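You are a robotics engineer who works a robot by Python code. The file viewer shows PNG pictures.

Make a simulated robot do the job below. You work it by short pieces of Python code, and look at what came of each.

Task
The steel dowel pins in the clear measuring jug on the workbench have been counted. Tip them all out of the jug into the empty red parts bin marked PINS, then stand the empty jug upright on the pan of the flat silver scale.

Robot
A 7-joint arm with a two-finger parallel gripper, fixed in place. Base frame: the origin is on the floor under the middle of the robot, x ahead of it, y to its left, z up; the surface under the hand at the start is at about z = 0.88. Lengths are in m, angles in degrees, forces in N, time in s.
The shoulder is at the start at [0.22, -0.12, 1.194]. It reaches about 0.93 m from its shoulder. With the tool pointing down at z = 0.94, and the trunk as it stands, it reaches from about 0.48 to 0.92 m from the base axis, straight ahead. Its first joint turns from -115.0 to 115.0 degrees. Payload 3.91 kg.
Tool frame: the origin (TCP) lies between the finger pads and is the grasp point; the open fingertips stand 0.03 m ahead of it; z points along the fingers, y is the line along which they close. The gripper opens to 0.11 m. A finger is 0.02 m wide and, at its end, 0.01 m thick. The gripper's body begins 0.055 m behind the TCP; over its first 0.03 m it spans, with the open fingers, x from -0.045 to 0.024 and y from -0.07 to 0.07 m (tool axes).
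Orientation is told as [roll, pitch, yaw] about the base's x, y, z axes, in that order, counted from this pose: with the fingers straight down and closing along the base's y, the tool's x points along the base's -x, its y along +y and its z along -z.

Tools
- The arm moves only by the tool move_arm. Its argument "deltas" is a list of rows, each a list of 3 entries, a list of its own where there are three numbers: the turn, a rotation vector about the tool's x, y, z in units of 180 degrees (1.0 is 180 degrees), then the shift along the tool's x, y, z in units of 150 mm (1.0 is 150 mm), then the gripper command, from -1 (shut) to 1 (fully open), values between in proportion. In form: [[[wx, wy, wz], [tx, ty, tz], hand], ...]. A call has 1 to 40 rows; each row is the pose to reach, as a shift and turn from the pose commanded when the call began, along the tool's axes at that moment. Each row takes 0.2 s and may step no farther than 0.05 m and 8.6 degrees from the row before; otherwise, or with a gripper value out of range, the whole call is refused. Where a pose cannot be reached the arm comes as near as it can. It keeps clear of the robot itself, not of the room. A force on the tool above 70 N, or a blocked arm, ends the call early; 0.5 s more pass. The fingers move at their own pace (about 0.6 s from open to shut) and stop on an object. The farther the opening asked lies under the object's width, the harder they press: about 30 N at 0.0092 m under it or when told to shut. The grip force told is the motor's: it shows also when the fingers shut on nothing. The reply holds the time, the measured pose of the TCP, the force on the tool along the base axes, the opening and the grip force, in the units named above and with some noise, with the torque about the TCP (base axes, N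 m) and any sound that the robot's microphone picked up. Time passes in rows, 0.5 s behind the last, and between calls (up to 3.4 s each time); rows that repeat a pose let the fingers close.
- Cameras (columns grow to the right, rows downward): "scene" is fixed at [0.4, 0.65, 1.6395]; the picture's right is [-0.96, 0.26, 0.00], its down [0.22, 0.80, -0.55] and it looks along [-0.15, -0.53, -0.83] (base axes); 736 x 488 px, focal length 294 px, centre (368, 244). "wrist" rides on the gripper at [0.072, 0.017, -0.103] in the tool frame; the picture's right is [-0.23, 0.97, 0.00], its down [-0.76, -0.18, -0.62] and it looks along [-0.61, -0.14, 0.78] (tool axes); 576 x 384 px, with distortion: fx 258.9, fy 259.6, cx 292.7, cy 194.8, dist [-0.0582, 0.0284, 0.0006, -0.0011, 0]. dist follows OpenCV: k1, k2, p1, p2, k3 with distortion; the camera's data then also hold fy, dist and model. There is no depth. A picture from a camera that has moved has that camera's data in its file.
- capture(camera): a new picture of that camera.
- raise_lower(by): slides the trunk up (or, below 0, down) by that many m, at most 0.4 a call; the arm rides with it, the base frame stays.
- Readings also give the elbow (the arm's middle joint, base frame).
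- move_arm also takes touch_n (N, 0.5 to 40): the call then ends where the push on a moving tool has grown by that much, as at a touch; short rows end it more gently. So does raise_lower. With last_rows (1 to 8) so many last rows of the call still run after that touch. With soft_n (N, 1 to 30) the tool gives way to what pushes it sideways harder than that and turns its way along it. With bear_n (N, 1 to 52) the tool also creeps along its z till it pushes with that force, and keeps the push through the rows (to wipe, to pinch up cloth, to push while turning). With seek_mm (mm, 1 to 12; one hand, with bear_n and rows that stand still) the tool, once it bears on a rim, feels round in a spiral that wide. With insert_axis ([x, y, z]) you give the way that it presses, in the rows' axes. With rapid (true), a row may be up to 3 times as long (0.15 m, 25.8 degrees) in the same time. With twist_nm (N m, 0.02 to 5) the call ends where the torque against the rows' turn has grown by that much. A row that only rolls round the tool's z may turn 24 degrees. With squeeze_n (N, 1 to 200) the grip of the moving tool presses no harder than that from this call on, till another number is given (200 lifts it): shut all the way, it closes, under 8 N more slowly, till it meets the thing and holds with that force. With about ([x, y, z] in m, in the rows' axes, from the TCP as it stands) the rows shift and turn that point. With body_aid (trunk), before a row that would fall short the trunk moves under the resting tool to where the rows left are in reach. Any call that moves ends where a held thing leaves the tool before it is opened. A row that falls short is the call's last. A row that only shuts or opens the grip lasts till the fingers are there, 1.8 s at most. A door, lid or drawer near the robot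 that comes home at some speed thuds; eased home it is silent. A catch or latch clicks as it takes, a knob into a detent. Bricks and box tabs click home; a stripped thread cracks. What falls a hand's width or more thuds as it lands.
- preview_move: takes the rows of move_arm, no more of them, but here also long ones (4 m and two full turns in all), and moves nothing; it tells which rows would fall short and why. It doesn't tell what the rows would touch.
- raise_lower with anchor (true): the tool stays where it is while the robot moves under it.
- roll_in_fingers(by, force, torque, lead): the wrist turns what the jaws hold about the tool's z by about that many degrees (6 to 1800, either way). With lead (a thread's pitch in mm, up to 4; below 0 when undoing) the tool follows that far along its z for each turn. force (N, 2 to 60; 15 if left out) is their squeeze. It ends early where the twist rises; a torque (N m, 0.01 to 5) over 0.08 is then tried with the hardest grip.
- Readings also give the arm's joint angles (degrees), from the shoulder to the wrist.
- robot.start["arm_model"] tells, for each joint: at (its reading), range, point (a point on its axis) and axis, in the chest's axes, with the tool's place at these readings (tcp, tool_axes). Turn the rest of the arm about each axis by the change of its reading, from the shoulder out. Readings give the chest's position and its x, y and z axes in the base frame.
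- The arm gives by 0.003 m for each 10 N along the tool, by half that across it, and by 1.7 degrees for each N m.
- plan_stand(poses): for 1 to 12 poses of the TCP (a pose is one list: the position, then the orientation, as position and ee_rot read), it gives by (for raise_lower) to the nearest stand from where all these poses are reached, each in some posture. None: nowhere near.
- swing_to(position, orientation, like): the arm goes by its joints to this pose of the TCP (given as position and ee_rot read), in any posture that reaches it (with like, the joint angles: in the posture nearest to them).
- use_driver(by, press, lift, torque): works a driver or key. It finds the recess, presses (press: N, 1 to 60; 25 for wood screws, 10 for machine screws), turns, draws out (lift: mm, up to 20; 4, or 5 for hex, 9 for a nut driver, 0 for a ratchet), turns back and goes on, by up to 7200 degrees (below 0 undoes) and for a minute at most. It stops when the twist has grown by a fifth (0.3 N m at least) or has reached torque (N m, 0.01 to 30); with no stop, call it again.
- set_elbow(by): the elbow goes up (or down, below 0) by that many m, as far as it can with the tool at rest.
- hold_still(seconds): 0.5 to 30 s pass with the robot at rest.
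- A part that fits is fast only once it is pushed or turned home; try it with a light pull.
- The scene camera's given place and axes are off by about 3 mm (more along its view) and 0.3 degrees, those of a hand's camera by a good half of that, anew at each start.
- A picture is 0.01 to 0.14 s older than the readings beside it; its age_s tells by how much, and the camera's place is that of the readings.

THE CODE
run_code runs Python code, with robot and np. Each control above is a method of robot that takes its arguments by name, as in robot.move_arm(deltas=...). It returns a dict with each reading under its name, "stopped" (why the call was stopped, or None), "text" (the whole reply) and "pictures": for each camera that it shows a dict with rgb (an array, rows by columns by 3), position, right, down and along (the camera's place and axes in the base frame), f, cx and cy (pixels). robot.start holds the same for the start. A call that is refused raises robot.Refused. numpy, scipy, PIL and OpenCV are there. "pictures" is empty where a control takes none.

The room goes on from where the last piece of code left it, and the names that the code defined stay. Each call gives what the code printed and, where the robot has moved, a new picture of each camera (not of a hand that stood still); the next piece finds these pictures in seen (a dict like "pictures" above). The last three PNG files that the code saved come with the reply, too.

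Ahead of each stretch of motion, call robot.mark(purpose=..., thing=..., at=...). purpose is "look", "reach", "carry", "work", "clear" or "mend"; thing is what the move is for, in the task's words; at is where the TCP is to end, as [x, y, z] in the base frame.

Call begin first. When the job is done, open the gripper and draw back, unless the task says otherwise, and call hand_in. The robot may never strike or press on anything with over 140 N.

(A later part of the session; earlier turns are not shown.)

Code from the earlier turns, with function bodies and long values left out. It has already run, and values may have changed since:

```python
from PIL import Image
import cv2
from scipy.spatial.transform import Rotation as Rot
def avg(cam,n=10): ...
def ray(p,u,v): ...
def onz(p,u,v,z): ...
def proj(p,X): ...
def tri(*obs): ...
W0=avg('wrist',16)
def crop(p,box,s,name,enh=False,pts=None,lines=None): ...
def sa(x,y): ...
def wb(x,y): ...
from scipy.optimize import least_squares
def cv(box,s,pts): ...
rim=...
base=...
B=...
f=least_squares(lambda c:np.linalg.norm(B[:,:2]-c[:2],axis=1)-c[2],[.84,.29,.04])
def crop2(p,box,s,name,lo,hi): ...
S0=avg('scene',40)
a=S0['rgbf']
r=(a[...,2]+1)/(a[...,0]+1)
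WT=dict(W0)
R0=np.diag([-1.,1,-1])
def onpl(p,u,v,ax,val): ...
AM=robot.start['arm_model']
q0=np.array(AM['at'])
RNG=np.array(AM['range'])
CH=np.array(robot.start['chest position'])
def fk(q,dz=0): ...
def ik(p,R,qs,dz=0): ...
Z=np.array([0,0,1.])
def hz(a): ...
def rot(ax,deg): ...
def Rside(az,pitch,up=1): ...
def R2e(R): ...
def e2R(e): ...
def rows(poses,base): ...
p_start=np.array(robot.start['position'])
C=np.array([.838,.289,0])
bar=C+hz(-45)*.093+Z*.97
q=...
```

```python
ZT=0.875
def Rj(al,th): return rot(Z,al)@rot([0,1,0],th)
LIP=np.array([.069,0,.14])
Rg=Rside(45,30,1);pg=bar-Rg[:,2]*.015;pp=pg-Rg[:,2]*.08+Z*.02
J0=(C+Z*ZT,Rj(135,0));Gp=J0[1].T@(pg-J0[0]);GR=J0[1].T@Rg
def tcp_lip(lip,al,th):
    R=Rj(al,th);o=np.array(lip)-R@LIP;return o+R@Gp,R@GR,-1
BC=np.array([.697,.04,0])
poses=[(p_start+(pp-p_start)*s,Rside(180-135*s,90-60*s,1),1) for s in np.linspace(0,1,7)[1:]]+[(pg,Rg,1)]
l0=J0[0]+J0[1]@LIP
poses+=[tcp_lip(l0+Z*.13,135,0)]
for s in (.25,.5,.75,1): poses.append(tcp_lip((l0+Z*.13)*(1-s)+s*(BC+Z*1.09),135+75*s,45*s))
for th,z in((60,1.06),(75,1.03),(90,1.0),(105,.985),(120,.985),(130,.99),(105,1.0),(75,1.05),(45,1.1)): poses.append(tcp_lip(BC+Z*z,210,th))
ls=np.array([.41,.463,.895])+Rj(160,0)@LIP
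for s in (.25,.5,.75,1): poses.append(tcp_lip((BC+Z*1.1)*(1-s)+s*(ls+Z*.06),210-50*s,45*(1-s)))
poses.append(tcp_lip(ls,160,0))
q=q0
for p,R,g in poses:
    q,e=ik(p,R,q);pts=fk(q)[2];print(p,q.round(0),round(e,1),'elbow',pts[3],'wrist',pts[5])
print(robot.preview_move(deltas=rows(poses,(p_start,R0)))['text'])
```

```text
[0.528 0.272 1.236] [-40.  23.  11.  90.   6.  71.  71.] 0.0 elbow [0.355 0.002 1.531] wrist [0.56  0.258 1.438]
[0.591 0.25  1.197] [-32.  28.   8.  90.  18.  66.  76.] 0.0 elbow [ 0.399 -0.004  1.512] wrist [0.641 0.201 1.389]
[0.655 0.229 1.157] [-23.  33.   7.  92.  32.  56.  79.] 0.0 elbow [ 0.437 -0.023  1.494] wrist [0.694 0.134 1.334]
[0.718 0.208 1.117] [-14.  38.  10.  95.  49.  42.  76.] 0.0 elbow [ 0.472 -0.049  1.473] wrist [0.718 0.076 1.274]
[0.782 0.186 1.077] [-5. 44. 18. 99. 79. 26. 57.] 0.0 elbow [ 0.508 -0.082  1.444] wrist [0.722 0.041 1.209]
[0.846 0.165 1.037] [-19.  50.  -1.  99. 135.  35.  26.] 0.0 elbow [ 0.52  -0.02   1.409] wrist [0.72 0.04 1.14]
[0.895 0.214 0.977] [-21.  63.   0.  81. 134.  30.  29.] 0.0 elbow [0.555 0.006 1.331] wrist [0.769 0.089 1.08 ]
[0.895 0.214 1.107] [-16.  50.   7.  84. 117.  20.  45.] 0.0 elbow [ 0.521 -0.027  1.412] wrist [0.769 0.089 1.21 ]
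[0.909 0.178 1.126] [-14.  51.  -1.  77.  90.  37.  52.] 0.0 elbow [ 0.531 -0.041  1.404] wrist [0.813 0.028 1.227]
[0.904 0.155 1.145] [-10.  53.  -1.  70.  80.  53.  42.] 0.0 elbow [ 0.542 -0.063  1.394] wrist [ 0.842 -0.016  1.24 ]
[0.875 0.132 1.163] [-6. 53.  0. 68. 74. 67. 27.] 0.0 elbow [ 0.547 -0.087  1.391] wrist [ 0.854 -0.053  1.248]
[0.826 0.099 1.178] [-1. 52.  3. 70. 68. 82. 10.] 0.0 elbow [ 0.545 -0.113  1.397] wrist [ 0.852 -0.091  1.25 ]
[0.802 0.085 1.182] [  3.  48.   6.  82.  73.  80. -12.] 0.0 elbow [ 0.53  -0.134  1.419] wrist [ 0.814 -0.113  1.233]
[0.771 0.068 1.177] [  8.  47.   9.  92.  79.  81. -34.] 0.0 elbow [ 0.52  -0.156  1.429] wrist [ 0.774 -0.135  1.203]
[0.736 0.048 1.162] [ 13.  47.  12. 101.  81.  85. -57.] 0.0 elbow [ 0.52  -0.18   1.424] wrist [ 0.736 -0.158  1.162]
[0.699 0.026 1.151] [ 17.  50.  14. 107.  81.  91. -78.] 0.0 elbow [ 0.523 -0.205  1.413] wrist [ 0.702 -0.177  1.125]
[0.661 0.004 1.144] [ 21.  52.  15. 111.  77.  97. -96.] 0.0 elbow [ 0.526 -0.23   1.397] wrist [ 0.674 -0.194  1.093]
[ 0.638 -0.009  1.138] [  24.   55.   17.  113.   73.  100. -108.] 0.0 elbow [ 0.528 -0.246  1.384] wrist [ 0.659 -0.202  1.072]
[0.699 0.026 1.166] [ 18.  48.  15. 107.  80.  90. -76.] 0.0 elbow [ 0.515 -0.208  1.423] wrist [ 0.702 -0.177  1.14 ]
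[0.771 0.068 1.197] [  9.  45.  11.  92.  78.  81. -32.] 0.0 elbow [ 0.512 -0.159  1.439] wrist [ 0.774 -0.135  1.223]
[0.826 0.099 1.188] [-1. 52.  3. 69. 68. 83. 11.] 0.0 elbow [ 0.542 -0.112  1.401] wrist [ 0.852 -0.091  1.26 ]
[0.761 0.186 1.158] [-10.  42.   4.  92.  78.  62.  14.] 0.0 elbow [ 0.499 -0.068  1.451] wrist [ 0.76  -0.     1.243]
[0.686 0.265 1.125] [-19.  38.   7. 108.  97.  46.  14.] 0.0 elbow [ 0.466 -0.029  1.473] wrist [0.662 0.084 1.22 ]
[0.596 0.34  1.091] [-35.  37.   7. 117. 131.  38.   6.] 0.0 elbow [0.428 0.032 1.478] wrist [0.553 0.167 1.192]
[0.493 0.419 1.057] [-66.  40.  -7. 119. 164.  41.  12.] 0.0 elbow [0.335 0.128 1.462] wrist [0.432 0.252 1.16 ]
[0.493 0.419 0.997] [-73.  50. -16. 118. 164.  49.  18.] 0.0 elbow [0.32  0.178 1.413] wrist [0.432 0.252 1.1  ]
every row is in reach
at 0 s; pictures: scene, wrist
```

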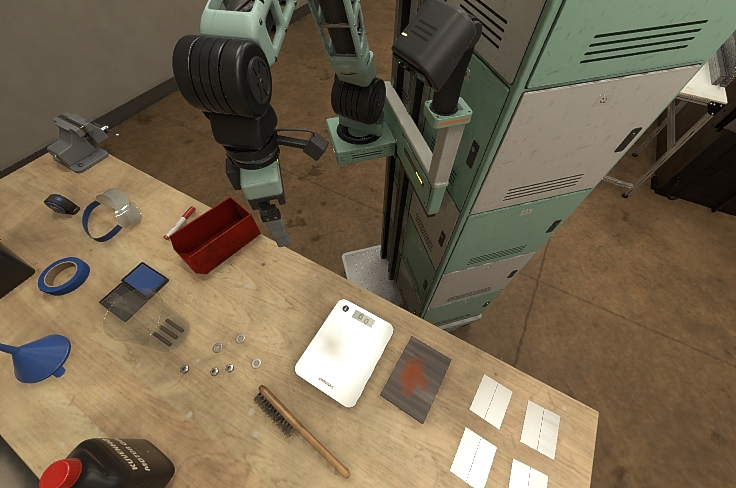

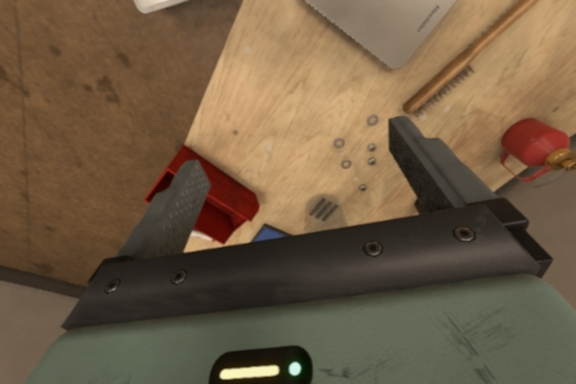

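```python
cmd=[p_start.copy(),R0.copy()]
def G(w): return -1+2*w/.11
def ease(n,a=.2):
    t=np.linspace(0,1,n*20+1);v=np.minimum(1,np.minimum(t,1-t)/a);s=np.r_[0,np.cumsum((v[1:]+v[:-1]))];s/=s[-1];return s[20::20]
def chk(poses):
    p,R=cmd;mp=mr=0
    for pp_,RR,g in poses:
        mp=max(mp,np.linalg.norm(pp_-p));mr=max(mr,np.degrees(Rot.from_matrix(R.T@RR).magnitude()));p,R=pp_,RR
    return round(mp,4),round(mr,2)
def go(poses,**kw):
    global last
    r=robot.move_arm(deltas=rows(poses,cmd),**kw);last=r
    if r['stopped']: cmd[:]=[np.array(r['position']),e2R(r['ee_rot'])]
    else: cmd[:]=[poses[-1][0].copy(),poses[-1][1].copy()]
    print(r['text']);print('aim',poses[-1][0].round(4).tolist(),R2e(poses[-1][1]));return r
pp=bar-Rg[:,2]*.125+Z*.008
poses=[(p_start+(pp-p_start)*s+Z*.03*np.sin(np.pi*s),Rside(180-135*s,90-60*s,1),G(.11-.04*s)) for s in ease(24)]
print(pp,chk(poses))
t=robot.preview_move(deltas=rows(poses,cmd))['text'];print(t)
if t.startswith('every'):
    robot.mark(purpose='reach',thing='clear measuring jug',at=pg.tolist())
    go(poses)
    W1=avg('wrist',24);S1=avg('scene',8)
    crop(W1,(0,0,576,300),2,'a.png')
```

```text
[0.827 0.147 1.04 ] (np.float64(0.0263), np.float64(7.69))
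every row is in reach
time_s: 5.9
position: [0.8264, 0.1459, 1.0423]
ee_rot: [0.5, 60.1, -134.5]
force: [0.6, 0.0, -0.4]
torque: [-0.03, -0.02, -0.01]
opening: 0.0699
gripper_force: 0.0
joint angles: [-8.1, 47.7, 11.1, 104.5, 138.9, 32.1, 13.2]
elbow: [0.5234, -0.0711, 1.4218]
joints allow a turn about the tool's z of: [200.0, -270.0]
trunk travel left (down, up): [-0.769, 0.221]
chest position: [0.2211, -0.001, 1.1927]
chest axes: [[1.0, 0.0, -0.0011], [0.0, 1.0, 0.0003], [0.0011, -0.0003, 1.0]]
aim [0.8272, 0.1467, 1.0405] [   0.   60. -135.]
at 6 s; pictures: scene, wrist, a.png
```

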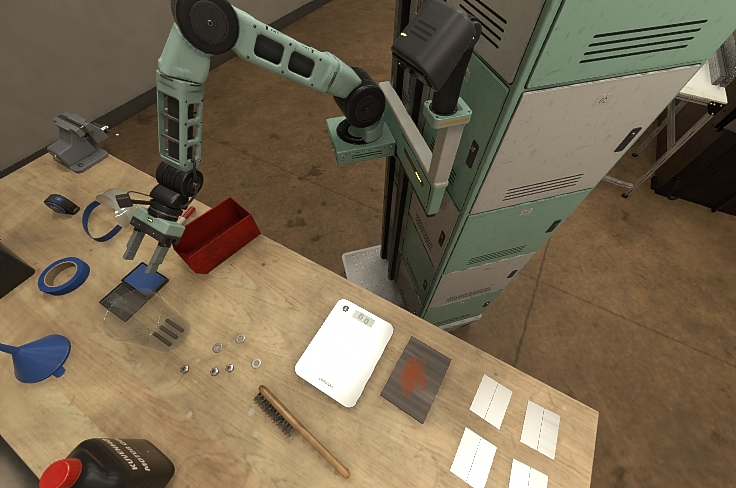

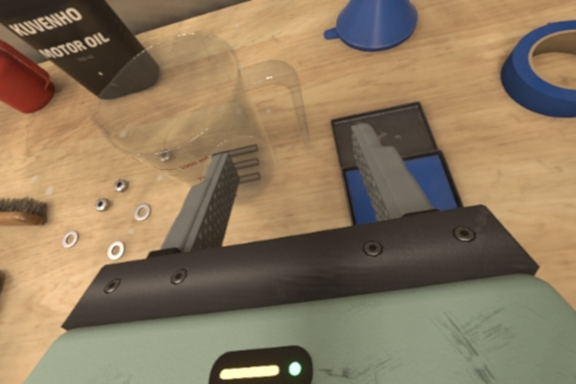

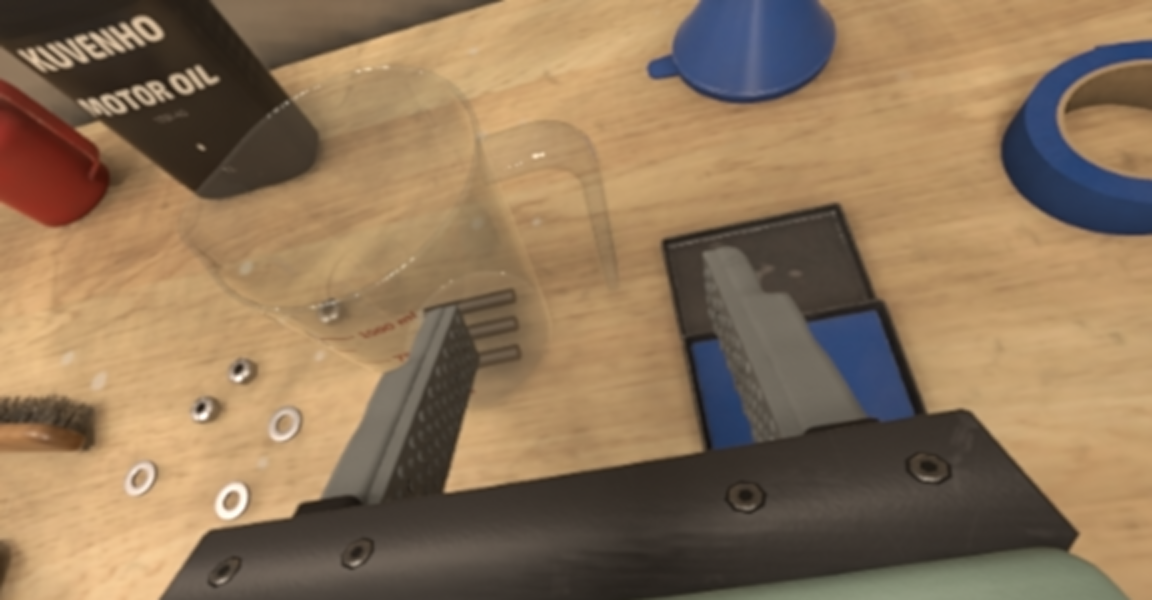

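```python
W1=avg('wrist',40)
crop(W1,(80,15,330,215),5,'a.png',enh=22)
crop(W1,(225,45,330,160),10,'b.png',enh=2)
print({k:v for k,v in W1.items() if 'rgb' not in k})
def h(x,y): return (W1,(x+.5)/2-.5,(y+.5)/2-.5)
np.set_printoptions(precision=4)
for n,a,b,c in [('w1',(801,792),(836,172),(232,500)),('w2',(688,838),(864,256),(285,424)),('w3',(881,917),(970,80),(141,478)),('n1',(522,945),(931,350),(329,310)),('n2',(673,957),(966,245),(242,371))]:
    print(n,*tri(sa(*a),wb(*b),h(*c)),*tri(wb(*b),h(*c)),*tri(sa(*a),h(*c)))
for n,a,c in [('lid1',(226,709),(663,240)),('lid2',(96,611),(838,205))]: print(n,*tri(sa(*a),h(*c)))
```

```text
{'position': array([0.801, 0.097, 1.157]), 'right': array([ 0.611, -0.768, -0.191]), 'down': array([-0.774, -0.529, -0.349]), 'along': array([ 0.167,  0.361, -0.917]), 'f': 258.9, 'cx': 292.7, 'cy': 194.8, 'fy': 259.6, 'dist': array([-0.058,  0.028,  0.001, -0.001,  0.   ]), 'model': 'radial', 'age_s': 0.025}
w1 [0.6623 0.3511 0.8766] [0.0028, 0.003, 0.0008] [0.6632 0.3489 0.8795] [0.0006, 0.0006] [0.661  0.3531 0.8753] [0.0005, 0.0005]
w2 [0.7182 0.3599 0.8766] [0.0028, 0.0028, 0.0007] [0.7189 0.3578 0.8794] [0.0004, 0.0004] [0.7172 0.3617 0.8752] [0.0008, 0.0008]
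w3 [0.6262 0.4241 0.8762] [0.0025, 0.0028, 0.0008] [0.6271 0.4217 0.8789] [0.0004, 0.0004] [0.6248 0.426  0.8754] [0.0003, 0.0003]
n1 [0.7932 0.3929 0.8807] [0.0023, 0.0028, 0.0024] [0.7933 0.391  0.8832] [0.0019, 0.0019] [0.7929 0.395  0.8805] [0.0016, 0.0016]
n2 [0.7231 0.4172 0.8796] [0.0025, 0.0029, 0.0016] [0.7235 0.4148 0.8823] [0.0012, 0.0012] [0.7223 0.4194 0.879 ] [0.001, 0.001]
lid1 [0.9571 0.2278 0.8772] [0.0039, 0.0039]
lid2 [1.0328 0.1502 0.8798] [0.003, 0.003]
at 6 s; pictures: a.png, b.png
```

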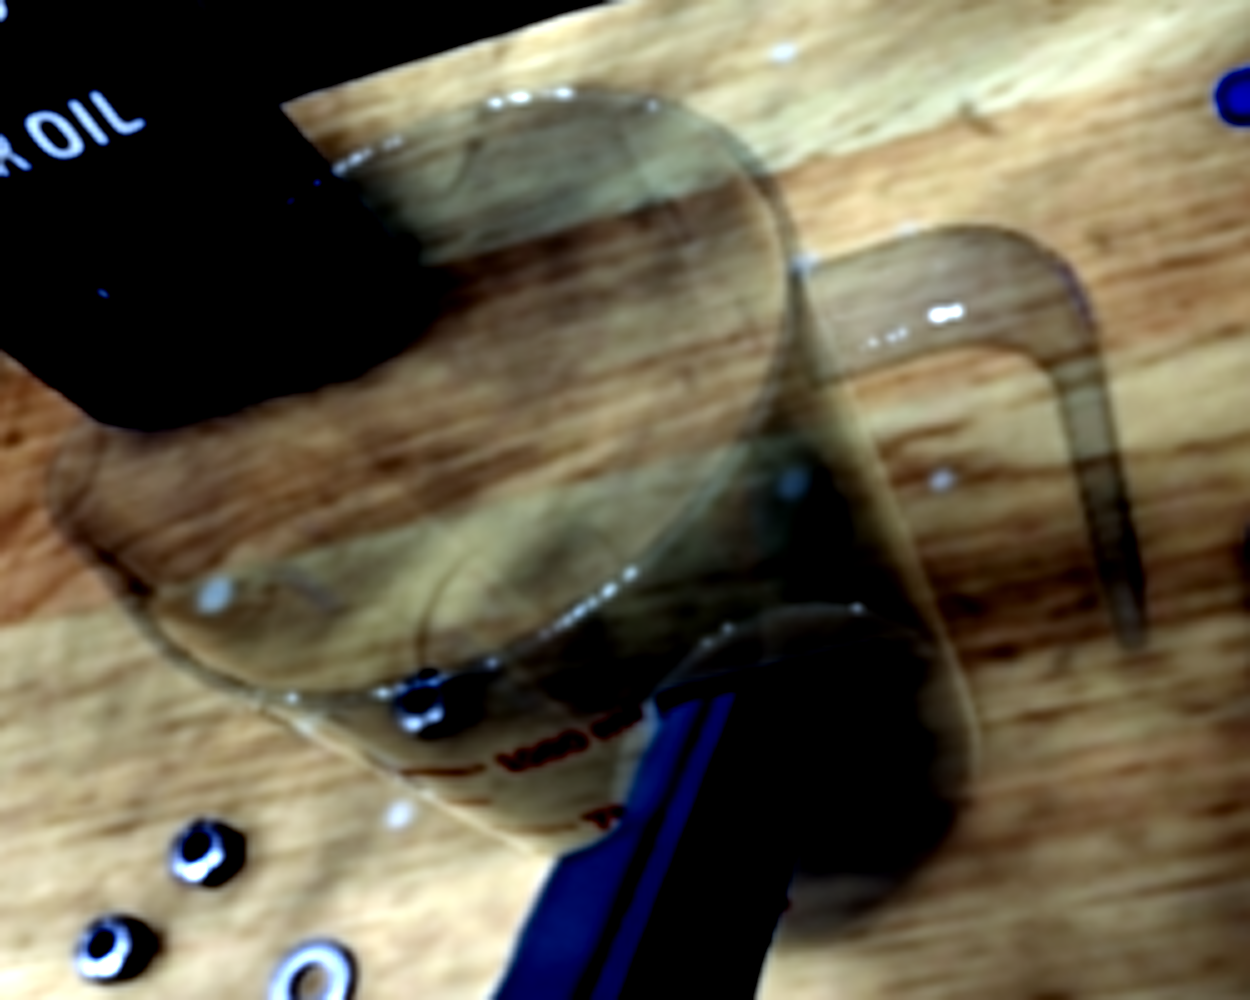

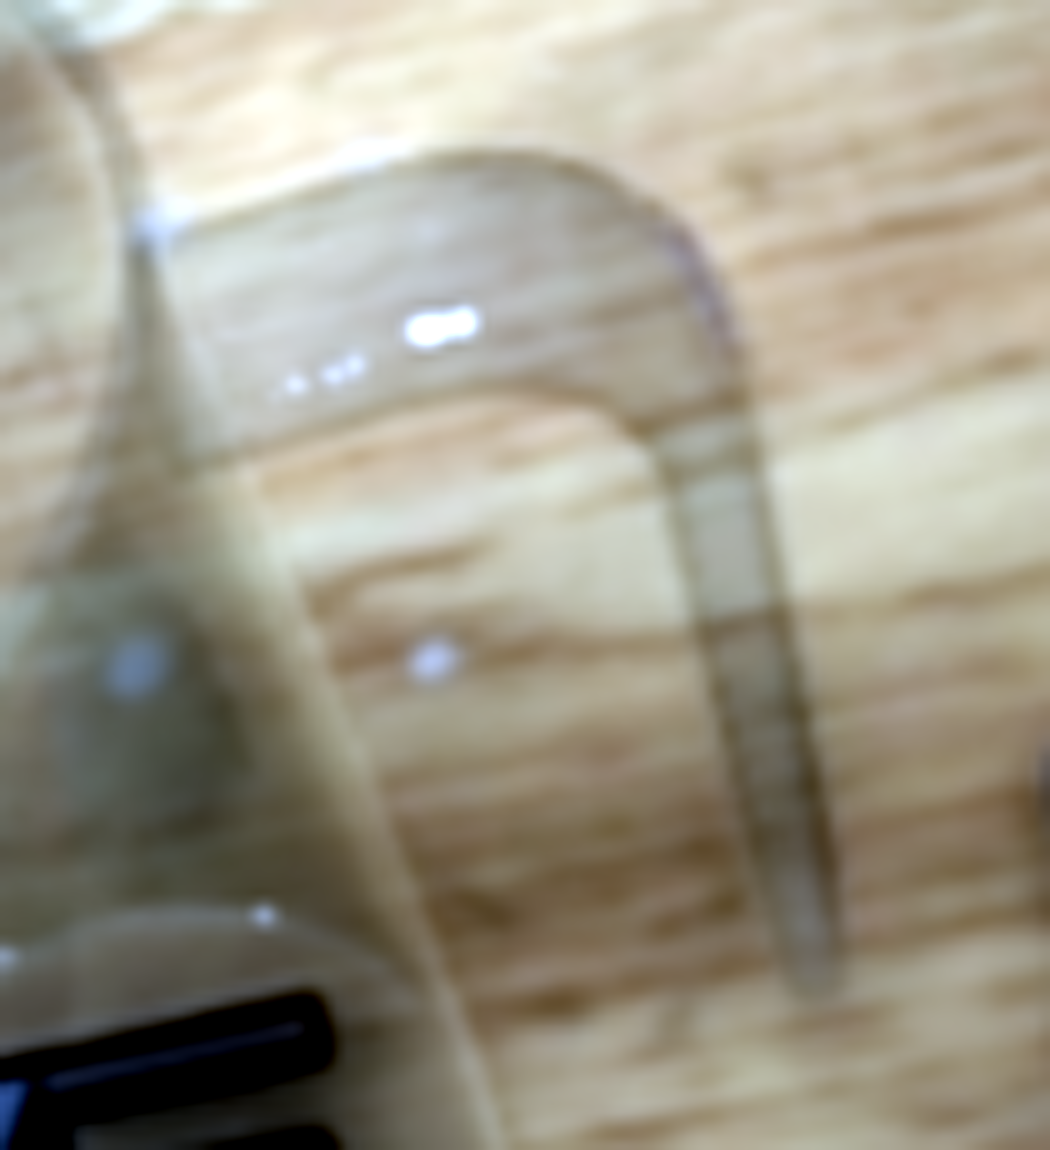

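```python
def blob(p,u,v,r,sign=1):
    a=p['rgbf'];m=(a[...,2]+8)/(a[...,0]+8)
    for _ in range(4):
        yy,xx=np.mgrid[0:a.shape[0],0:a.shape[1]];d=np.hypot(xx-u,yy-v)
        bg=np.median(m[(d>r)&(d<r+2.5)]);w=np.clip(m-bg-.03,0,.12)*(d<=r)
        u,v=(w*xx).sum()/w.sum(),(w*yy).sum()/w.sum()
    return u,v
def s10(x,y): return cv((90,270),10,[(x,y)])[0]
def w10(x,y): return cv((280,170),10,[(x,y)])[0]
def a5(x,y): return cv((80,15),5,[(x,y)])[0]
OB=[]
for a,b,c in [((801,792),(836,172),(232,500)),((688,838),(864,256),(285,424)),((881,917),(970,80),(141,478)),((673,957),(966,245),(242,371)),((748,940),(966,190),(205,409))]:
    OB.append({'S':blob(*sa(*a),7),'W0':blob(*wb(*b),7),'W1':blob(*h(*c),11)})
OB.append({'S':blob(S0,*s10(1080,903),3),'W0':blob(W0,*w10(757,91),3.5),'W1':blob(W1,*a5(399,815),4)})
OB.append({'S':blob(S0,*s10(488,950),3.5),'W1':blob(W1,*a5(214,594),5.5)})
OB.append({'S':sa(226,709)[1:],'W1':h(663,240)[1:]});OB.append({'S':sa(96,611)[1:],'W1':h(838,205)[1:]})
OB.append({'S':s10(640,635),'W0':w10(435,503),'W1':h(512,295)[1:]})
OB.append({'S':s10(705,565),'W0':w10(370,475),'W1':h(515,323)[1:]})
OB.append({'S':s10(765,500),'W0':w10(307,445),'W1':h(518,353)[1:]})
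CAM={'S':S0,'W0':W0,'W1':W1}
def adj(p,d):
    q=dict(p);A=np.stack([p['right'],p['down'],p['along']],1);q['position']=p['position']+A@d[:3]
    A=A@Rot.from_rotvec(d[3:]).as_matrix();q['right'],q['down'],q['along']=A.T;return q
def cams(x): return {k:adj(p,x[:6] if k[0]=='S' else x[6:12]) for k,p in CAM.items()}
def res(x):
    c=cams(x);r=[x[:6]/[.003,.003,.005,.005,.005,.005],x[6:12]/[.0017,.0017,.003,.003,.003,.003]]
    for i,o in enumerate(OB):
        for k,uv in o.items(): r.append((proj(c[k],x[12+3*i:15+3*i])[0]-uv)/(.3 if i<7 else .7))
    return np.concatenate(r)
x0=np.r_[np.zeros(12),np.concatenate([tri(*[(CAM[k],*uv) for k,uv in o.items()])[0] for o in OB])]
f=least_squares(res,x0,loss='soft_l1');XC=f.x[:12];print(XC.reshape(2,6));print(f.x[12:].reshape(-1,3));print(f.fun.round(1))
c=cams(XC)
rimW=[a5(*q) for q in [(345,165),(393,141),(497,101),(562,93),(653,104),(735,150),(780,220),(790,300),(765,410),(700,505),(630,573),(580,610),(493,663),(382,693),(291,698),(220,680),(290,200)]]
rimS=[s10(*q) for q in [(145,485),(175,413),(220,355),(135,560),(165,627),(232,685),(320,702),(420,688),(715,393),(716,310),(677,243),(620,203),(525,184),(435,207)]]
def rr(x):
    B=np.array([onz(c['W1'],*q,x[2]) for q in rimW]+[onz(c['S'],*q,x[2]) for q in rimS]);return np.linalg.norm(B[:,:2]-x[:2],axis=1)-x[3]
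f=least_squares(rr,[.84,.29,1.015,.06]);print('rim',f.x,f.fun.round(4));RIM=f.x
B=np.array([onz(c['S'],*q,.879) for q in base]);f=least_squares(lambda c:np.linalg.norm(B[:,:2]-c[:2],axis=1)-c[2],[.84,.29,.04]);print('base',f.x)
sp=onz(c['W1'],*a5(47,490),RIM[2]);print('spout',sp,np.linalg.norm(sp[:2]-RIM[:2]),np.degrees(np.arctan2(*(sp[:2]-RIM[:2])[::-1])))
def b10(x,y): return cv((225,45),10,[(x,y)])[0]
for q in [(200,228),(300,190),(430,155),(240,455),(350,422),(450,398),(293,385),(345,370),(440,327)]:
    X=onz(c['W1'],*b10(*q),RIM[2]-.012)-RIM[:3];print(q,X@hz(-45),X@hz(45))
for q in cv((95,275),16,[(195,415),(240,455),(335,285),(385,325),(240,335)]):
    X=onz(c['S'],*q,RIM[2]-.015)-RIM[:3];print(q,X@hz(-45),X@hz(45))
```

```text
[[ 0.0005 -0.0008  0.0024  0.0027 -0.0061  0.0012]
 [ 0.0009  0.0003 -0.0002 -0.0007  0.0003  0.0017]]
[[0.6629 0.3492 0.8791]
 [0.7185 0.3586 0.8787]
 [0.6269 0.422  0.8793]
 [0.7233 0.4157 0.8835]
 [0.688  0.4172 0.8837]
 [0.7667 0.3765 0.8775]
 [0.7853 0.3971 0.9456]
 [0.958  0.2251 0.8823]
 [1.0328 0.1482 0.884 ]
 [0.874  0.2813 0.887 ]
 [0.86   0.2663 0.887 ]
 [0.8461 0.2518 0.8865]]
[  0.2  -0.3   0.5   0.5  -1.2   0.2   0.5   0.2  -0.1  -0.2   0.1   0.6  -0.7   0.1  -0.5  -0.7  -0.1  -0.1   0.4   0.2   0.4   0.9   0.1   0.3   0.    0.2
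  -0.1   0.1  -0.    0.1   0.1   0.2   0.3   0.8   0.    0.5   0.   -0.3   1.1   0.3   0.2   0.3  -0.7   0.1  -0.6  -1.1  -0.1  -0.2 116.1  -0.3   0.2  -0.9
  -2.1  -0.   -0.2   0.6  -0.3  -0.1  -0.1   0.1  -0.1  -0.1  -0.2  -0.3  -0.   -0.1  -0.1  -0.1  -0.2  -0.3  -0.   -0.1   0.5  -0.1  -0.4  -0.3  -0.   -0.5]
rim [0.8388 0.2876 1.022  0.0588] [ 0.0004  0.0001  0.0014  0.0012  0.0008  0.0004  0.0004  0.0005  0.0014  0.0007  0.0003 -0.      0.0005 -0.0004 -0.0004 -0.0006  0.0008 -0.0009 -0.0004
 -0.0011 -0.0009 -0.0024 -0.0015 -0.0004  0.0011  0.0009  0.0001 -0.0012 -0.0009  0.0007 -0.0005]
base [0.8391 0.2874 0.0484]
spout [0.7862 0.3353 1.022 ] 0.07095112279050834 137.78571739742077
(200, 228) 0.06079249951594893 0.014904582574179792
(300, 190) 0.06938765214340828 0.016266335953041652
(430, 155) 0.08036024688906371 0.016459289733744675
(240, 455) 0.06306633413152052 -0.010185101271041299
(350, 422) 0.07198011998877991 -0.009572908501586935
(450, 398) 0.07995767775306388 -0.009600753678581774
(293, 385) 0.06767176782158736 -0.00440185279774699
(345, 370) 0.07191750937436076 -0.004180491821230934
(440, 327) 0.07974410811088173 -0.002167117329127202
(106.71875, 300.46875) 0.09164041073509699 0.01193078243109674
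(109.53125, 302.96875) 0.08036211594851982 0.012515668654491547
(115.46875, 292.34375) 0.09257941668954138 -0.010833710676336919
(118.59375, 294.84375) 0.08047629524532816 -0.01048295533488185
(109.53125, 295.46875) 0.09743111212752198 0.0009844872565589414
at 6 s; pictures: none, as the robot has not moved
```

```python
C=np.array([RIM[0],RIM[1],0]);AZ=-44.3;U=hz(AZ);V=hz(AZ+90)
def onv(p,u,v,off=0):
    o,d=ray(p,u,v);X=o+d*(((C-o)@V+off)/(d@V));return np.array([(X-C)@U,X[2]])
for n,L in (('inner',[(450,398),(520,392),(600,408),(650,450),(670,530),(695,640),(720,750),(750,860),(780,960)]),('outer',[(520,152),(620,185),(700,250),(740,350),(765,470),(790,610),(815,740),(840,870),(843,950),(820,1000)])):
    print(n)
    for q in L: print(q,onv(c['W1'],*b10(*q)),onv(W1,*b10(*q)))
print('cam u',(c['W1']['position']-C)@U)
pm=np.array(last['position']);Rm=e2R(last['ee_rot'])
def fingers(p,R,w):
    L=[]
    for s in(-1,1):
        L.append(np.array([[.01,s*w/2,-.04],[.01,s*w/2,.028],[-.01,s*w/2,.028],[-.01,s*w/2,-.04]])@R.T+p)
        L.append(np.array([[.01,s*w/2,.028],[.01,s*(w/2+.01),.028],[.01,s*(w/2+.01),.0],[.01,s*(w/2+.015),.0],[.01,s*(w/2+.015),-.04]])@R.T+p)
    return L
def jug(o,R):
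    t=np.linspace(0,2*np.pi,73);L=[]
    L.append(np.stack([.0588*np.cos(t),.0588*np.sin(t),t*0+.144],1));L.append(np.stack([.0484*np.cos(t),.0484*np.sin(t),t*0],1))
    L.append(np.array([[.055,.02,.144],[.071,0,.144],[.055,-.02,.144]]))
    return [l@R.T+o for l in L]
ZT=.878
LL=fingers(pm,Rm,.07)+jug(C+Z*ZT,Rj(AZ+180,0))
crop(c['W1'],(80,15,480,260),3,'a.png',lines=[proj(c['W1'],l) for l in LL])
s1=adj(S1,XC[:6]);crop(s1,(90,190,220,360),7,'b.png',lines=[proj(s1,l) for l in LL])
```

```text
inner
(450, 398) [0.0779 0.9999] [0.077  1.0007]
(520, 392) [0.0835 0.9987] [0.0826 0.9996]
(600, 408) [0.0894 0.995 ] [0.0885 0.9959]
(650, 450) [0.0925 0.9891] [0.0915 0.99  ]
(670, 530) [0.0922 0.9793] [0.0913 0.9803]
(695, 640) [0.0917 0.9645] [0.0908 0.9656]
(720, 750) [0.091 0.948] [0.0901 0.9491]
(750, 860) [0.0908 0.929 ] [0.0899 0.9303]
(780, 960) [0.0909 0.9094] [0.09   0.9108]
outer
(520, 152) [0.0893 1.021 ] [0.0883 1.0218]
(620, 185) [0.0958 1.016 ] [0.0948 1.0168]
(700, 250) [0.1005 1.0082] [0.0995 1.0091]
(740, 350) [0.1018 0.9974] [0.1008 0.9983]
(765, 470) [0.1015 0.9837] [0.1006 0.9846]
(790, 610) [0.1009 0.9656] [0.0999 0.9666]
(815, 740) [0.1004 0.9462] [0.0994 0.9474]
(840, 870) [0.0998 0.9238] [0.0989 0.9251]
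(843, 950) [0.098  0.9087] [0.0971 0.9101]
(820, 1000) [0.0941 0.8996] [0.0932 0.901 ]
cam u 0.1073377130358849
at 6 s; pictures: a.png, b.png
```

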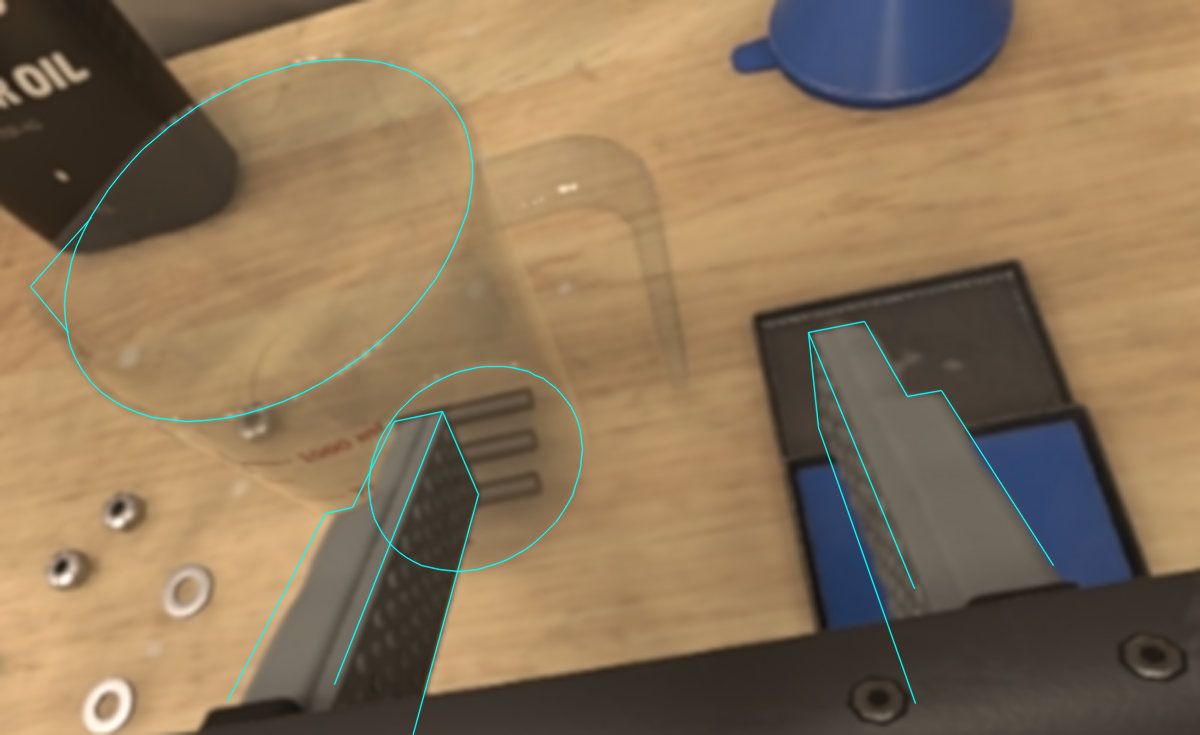

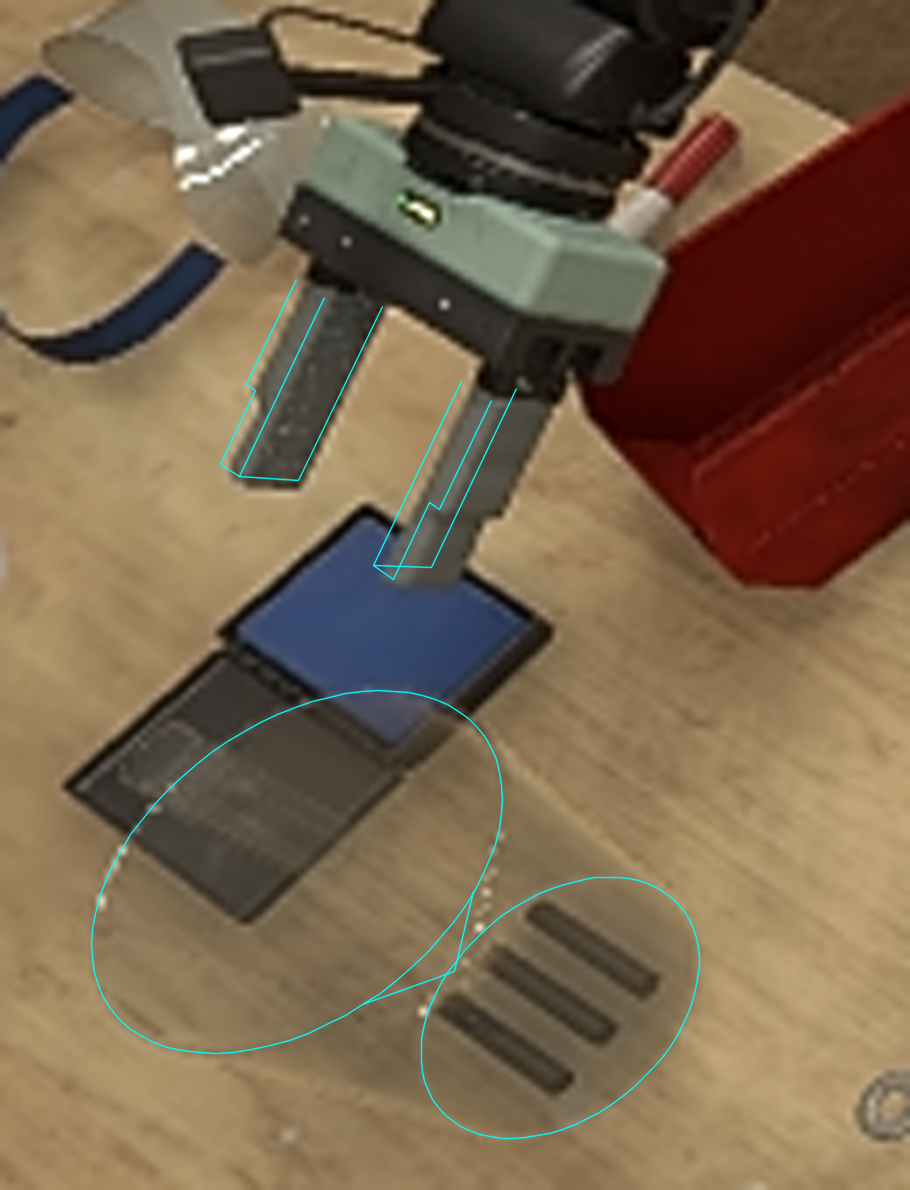

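```python
from scipy.spatial.transform import Slerp
def lerpR(Ra,Rb,s): return Ra@Rot.from_rotvec(Rot.from_matrix(Ra.T@Rb).as_rotvec()*s).as_matrix()
Rg=rot(V,1.3)@Rside(AZ+90,20,1);print(Rg[:,1])
bar=C+U*.0963+Z*.976;pg=bar-Rg[:,2]*.012
pa,Ra=cmd
poses=[(pa+(pg-pa)*s,lerpR(Ra,Rg,s),G(.03)) for s in ease(11,.3)]
print(pg,chk(poses))
robot.mark(purpose='reach',thing='clear measuring jug',at=pg.tolist())
go(poses)
W2=adj(avg('wrist',16),XC[6:]);S2=adj(avg('scene',16),XC[:6])
def handle(o,R):
    L=[]
    for s in(-1,1):
        L.append(np.array([[-.058,s*.0115,.138],[-.088,s*.0115,.138],[-.097,s*.0115,.132],[-.101,s*.0115,.12],[-.099,s*.0115,.037],[-.091,s*.0115,.037],[-.093,s*.0115,.12],[-.086,s*.0115,.13],[-.058,s*.0115,.13]])@R.T+o)
    return L
J0=(C+Z*ZT,Rj(AZ+180,0))
LL=jug(*J0)+handle(*J0)
crop(W2,(0,0,576,330),2,'a.png',lines=[proj(W2,l) for l in LL]);crop(S2,(70,220,220,370),7,'b.png')
```

```text
[ 0.7155 -0.6982 -0.0227]
[0.8999 0.2122 0.9801] (np.float64(0.0149), np.float64(1.31))
time_s: 8.6
position: [0.8992, 0.2134, 0.9818]
ee_rot: [-3.7, 69.6, -138.0]
force: [-0.3, 0.6, 0.4]
torque: [-0.01, -0.03, 0.01]
opening: 0.0299
gripper_force: 0.0
joint angles: [-11.9, 66.2, 12.3, 81.7, 140.4, 36.5, 12.8]
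elbow: [0.5761, -0.0368, 1.3138]
joints allow a turn about the tool's z of: [220.0, -250.0]
trunk travel left (down, up): [-0.769, 0.221]
chest position: [0.2206, -0.0002, 1.1931]
chest axes: [[1.0, 0.0, -0.0012], [0.0, 1.0, 0.0002], [0.0012, -0.0002, 1.0]]
aim [0.8999, 0.2122, 0.9801] [  -3.796    69.9595 -137.8668]
at 9 s; pictures: scene, wrist, a.png, b.png
```

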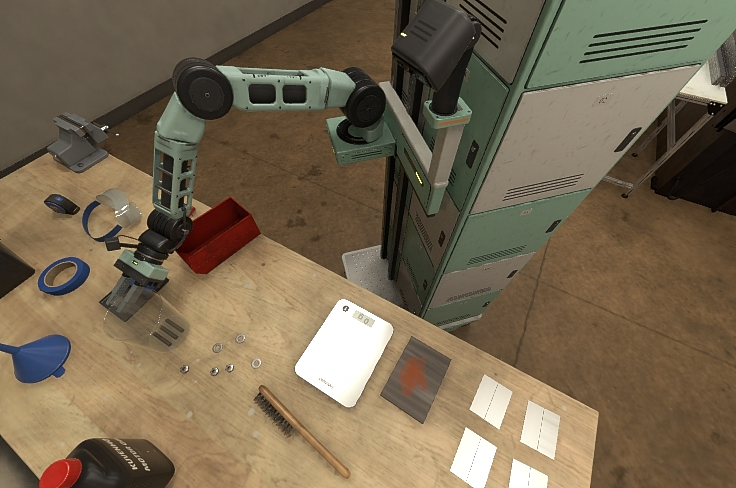

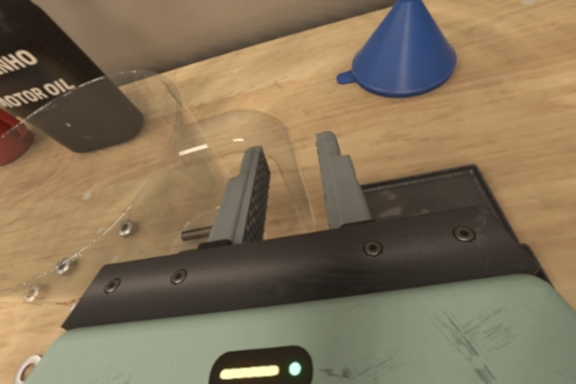

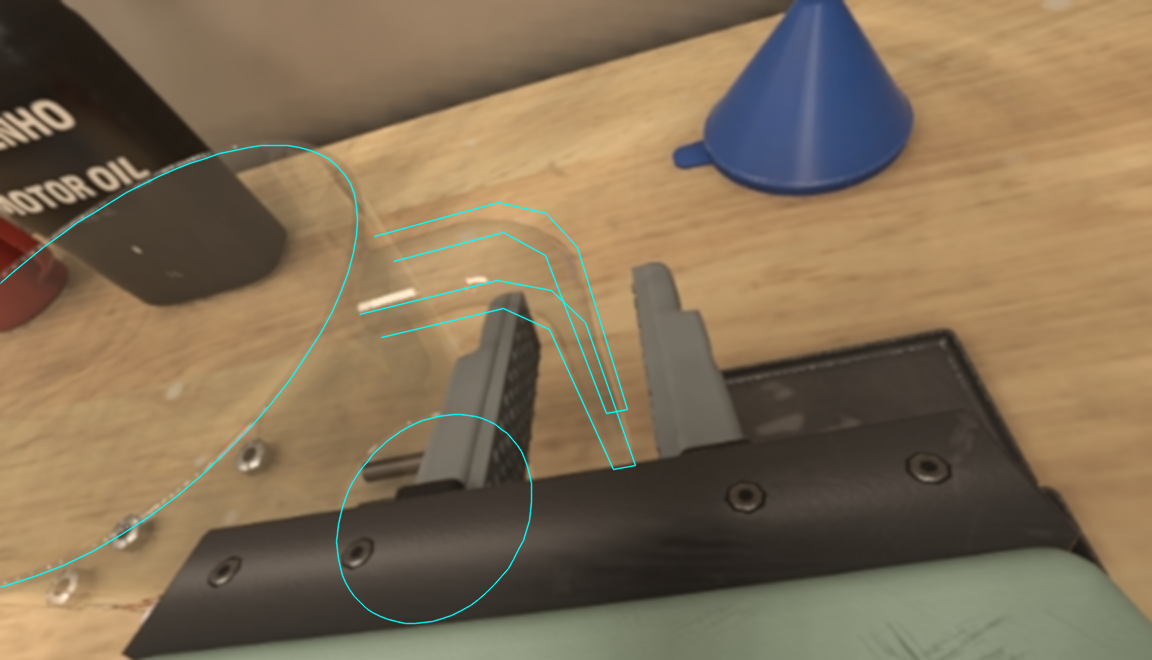

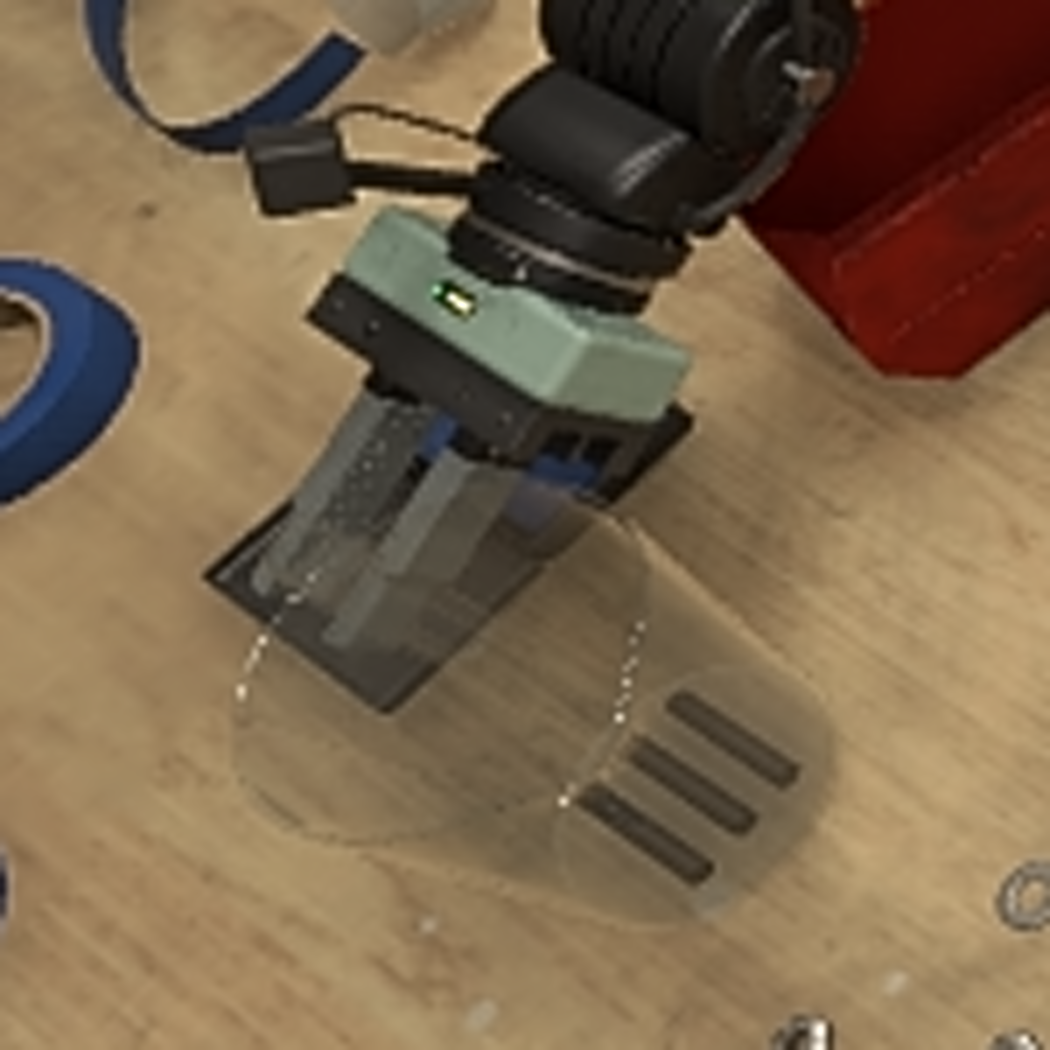

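```python
W2=adj(avg('wrist',40),XC[6:])
crop2(W2,(165,95,355,245),6,'a.png',np.array([110,90,55]),np.array([205,170,125]))
print(onpl(W2,250,110,2,1.016),(onpl(W2,250,110,2,1.016)-C)@V)
```

```text
[0.9059 0.2296 1.016 ] 0.005331728190053313
at 9 s; pictures: a.png
```

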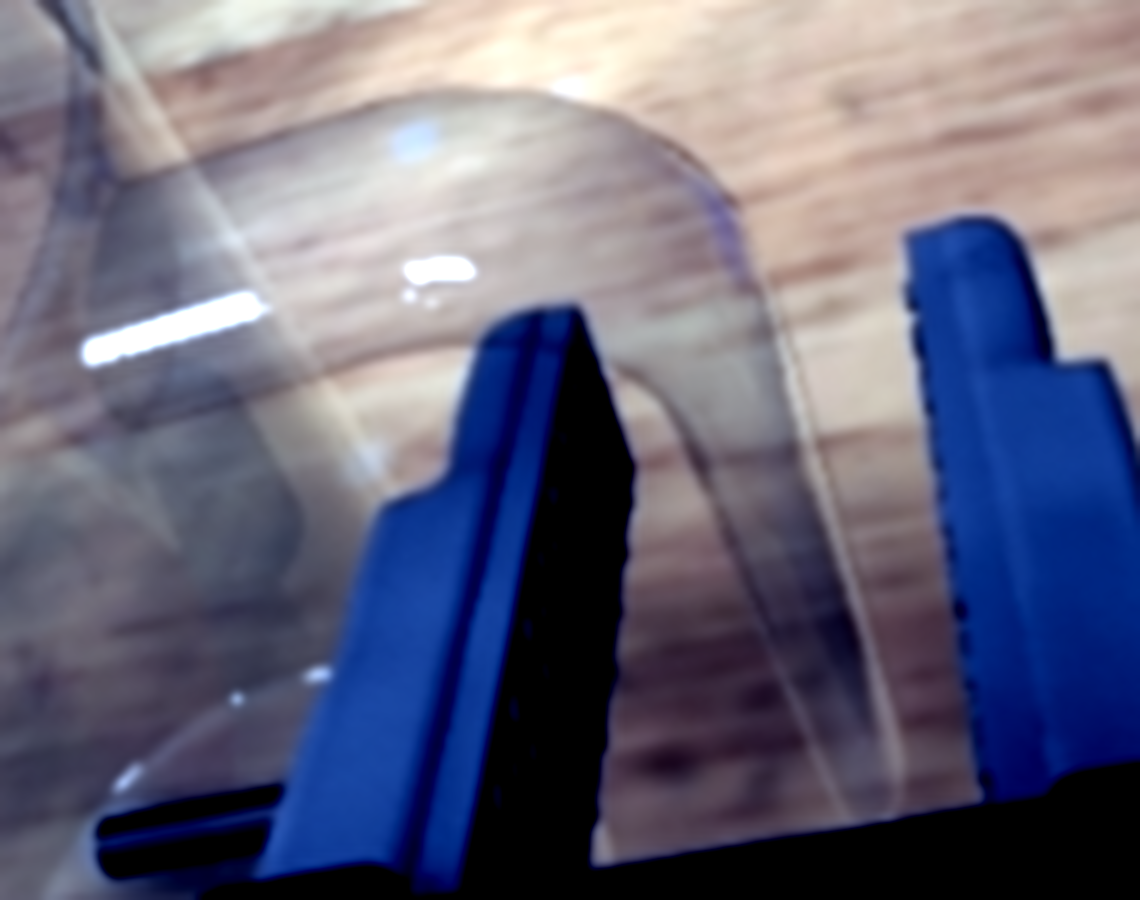

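```python
def a6(x,y): return cv((165,95),6,[(x,y)])[0]
def uvz(X): return np.array([(X-C)@U,(X-C)@V,X[2]])
for n,a,b in [('far',(360,170),(330,112)),('near',(385,412),(385,348)),('bend',(650,450),(665,400)),('tip',(820,1000),(880,825)),('outer',(700,250),(735,195)),('hl',(440,327),(440,270))]:
    X,e=tri((c['W1'],*b10(*a)),(W2,*a6(*b)));print(n,uvz(X),e)
for q in [(620,368),(665,400),(705,480),(760,610),(840,800)]: print('in',onv(W2,*a6(*q),-.009),onv(W2,*a6(*q),0))
for q in [(735,195),(765,290),(805,430),(855,600),(900,750)]: print('out',onv(W2,*a6(*q),.009),onv(W2,*a6(*q),0))
print(uvz(np.array(last['position'])))
```

```text
far [0.077  0.0031 1.0202] [0.0002, 0.0002]
near [ 0.073  -0.0026  1.0026] [0.0, 0.0]
bend [ 0.0936 -0.0104  0.9992] [0.0004, 0.0004]
tip [ 0.0951 -0.0117  0.9179] [0.0001, 0.0001]
outer [0.1002 0.0098 0.9984] [0.0007, 0.0007]
hl [0.0791 0.0001 1.0067] [0.0003, 0.0003]
in [0.0913 1.0016] [0.0882 0.9914]
in [0.0933 0.997 ] [0.0905 0.9863]
in [0.0934 0.9863] [0.0906 0.9743]
in [0.0927 0.9652] [0.0899 0.9506]
in [0.0913 0.9207] [0.0883 0.9007]
out [0.1004 0.9982] [0.1019 1.0067]
out [0.1    0.9869] [0.1016 0.9965]
out [0.0991 0.9667] [0.1008 0.9783]
out [0.0977 0.9341] [0.0995 0.9489]
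out [0.0962 0.8934] [0.0981 0.9121]
[ 0.0951 -0.0109  0.9818]
at 9 s; pictures: none, as the robot has not moved
```

```python
robot.mark(purpose='reach',thing='clear measuring jug',at=pg.tolist())
r=go([(pg,Rg,-1)])
pG,RG=np.array(r['position']),e2R(r['ee_rot'])
W3=adj(avg('wrist',20),XC[6:]);S3=adj(avg('scene',16),XC[:6])
LL=jug(*J0)
crop(W3,(0,0,576,330),2,'a.png',lines=[proj(W3,l) for l in LL]);crop(S3,(70,220,220,370),7,'b.png',lines=[proj(S3,l) for l in LL])
crop2(S0,(160,185,270,285),10,'c.png',np.array([0,0,0]),np.array([150,120,120]))
```

```text
time_s: 9.3
position: [0.8991, 0.2133, 0.9815]
ee_rot: [-4.9, 70.0, -139.0]
force: [0.4, -0.3, -0.1]
mean force: [0.14, 0.12, -0.18]
torque: [0.04, 0.02, -0.01]
opening: 0.0091
gripper_force: 29.9
joint angles: [-11.7, 66.4, 12.5, 81.6, 140.2, 37.0, 13.0]
elbow: [0.5753, -0.0362, 1.3138]
joints allow a turn about the tool's z of: [220.0, -250.0]
trunk travel left (down, up): [-0.769, 0.221]
chest position: [0.2206, -0.0002, 1.193]
chest axes: [[1.0, 0.0, -0.0013], [0.0, 1.0, 0.0002], [0.0013, -0.0002, 1.0]]
aim [0.8999, 0.2122, 0.9801] [  -3.796    69.9595 -137.8668]
at 9 s; pictures: scene, wrist, a.png, b.png, c.png
```

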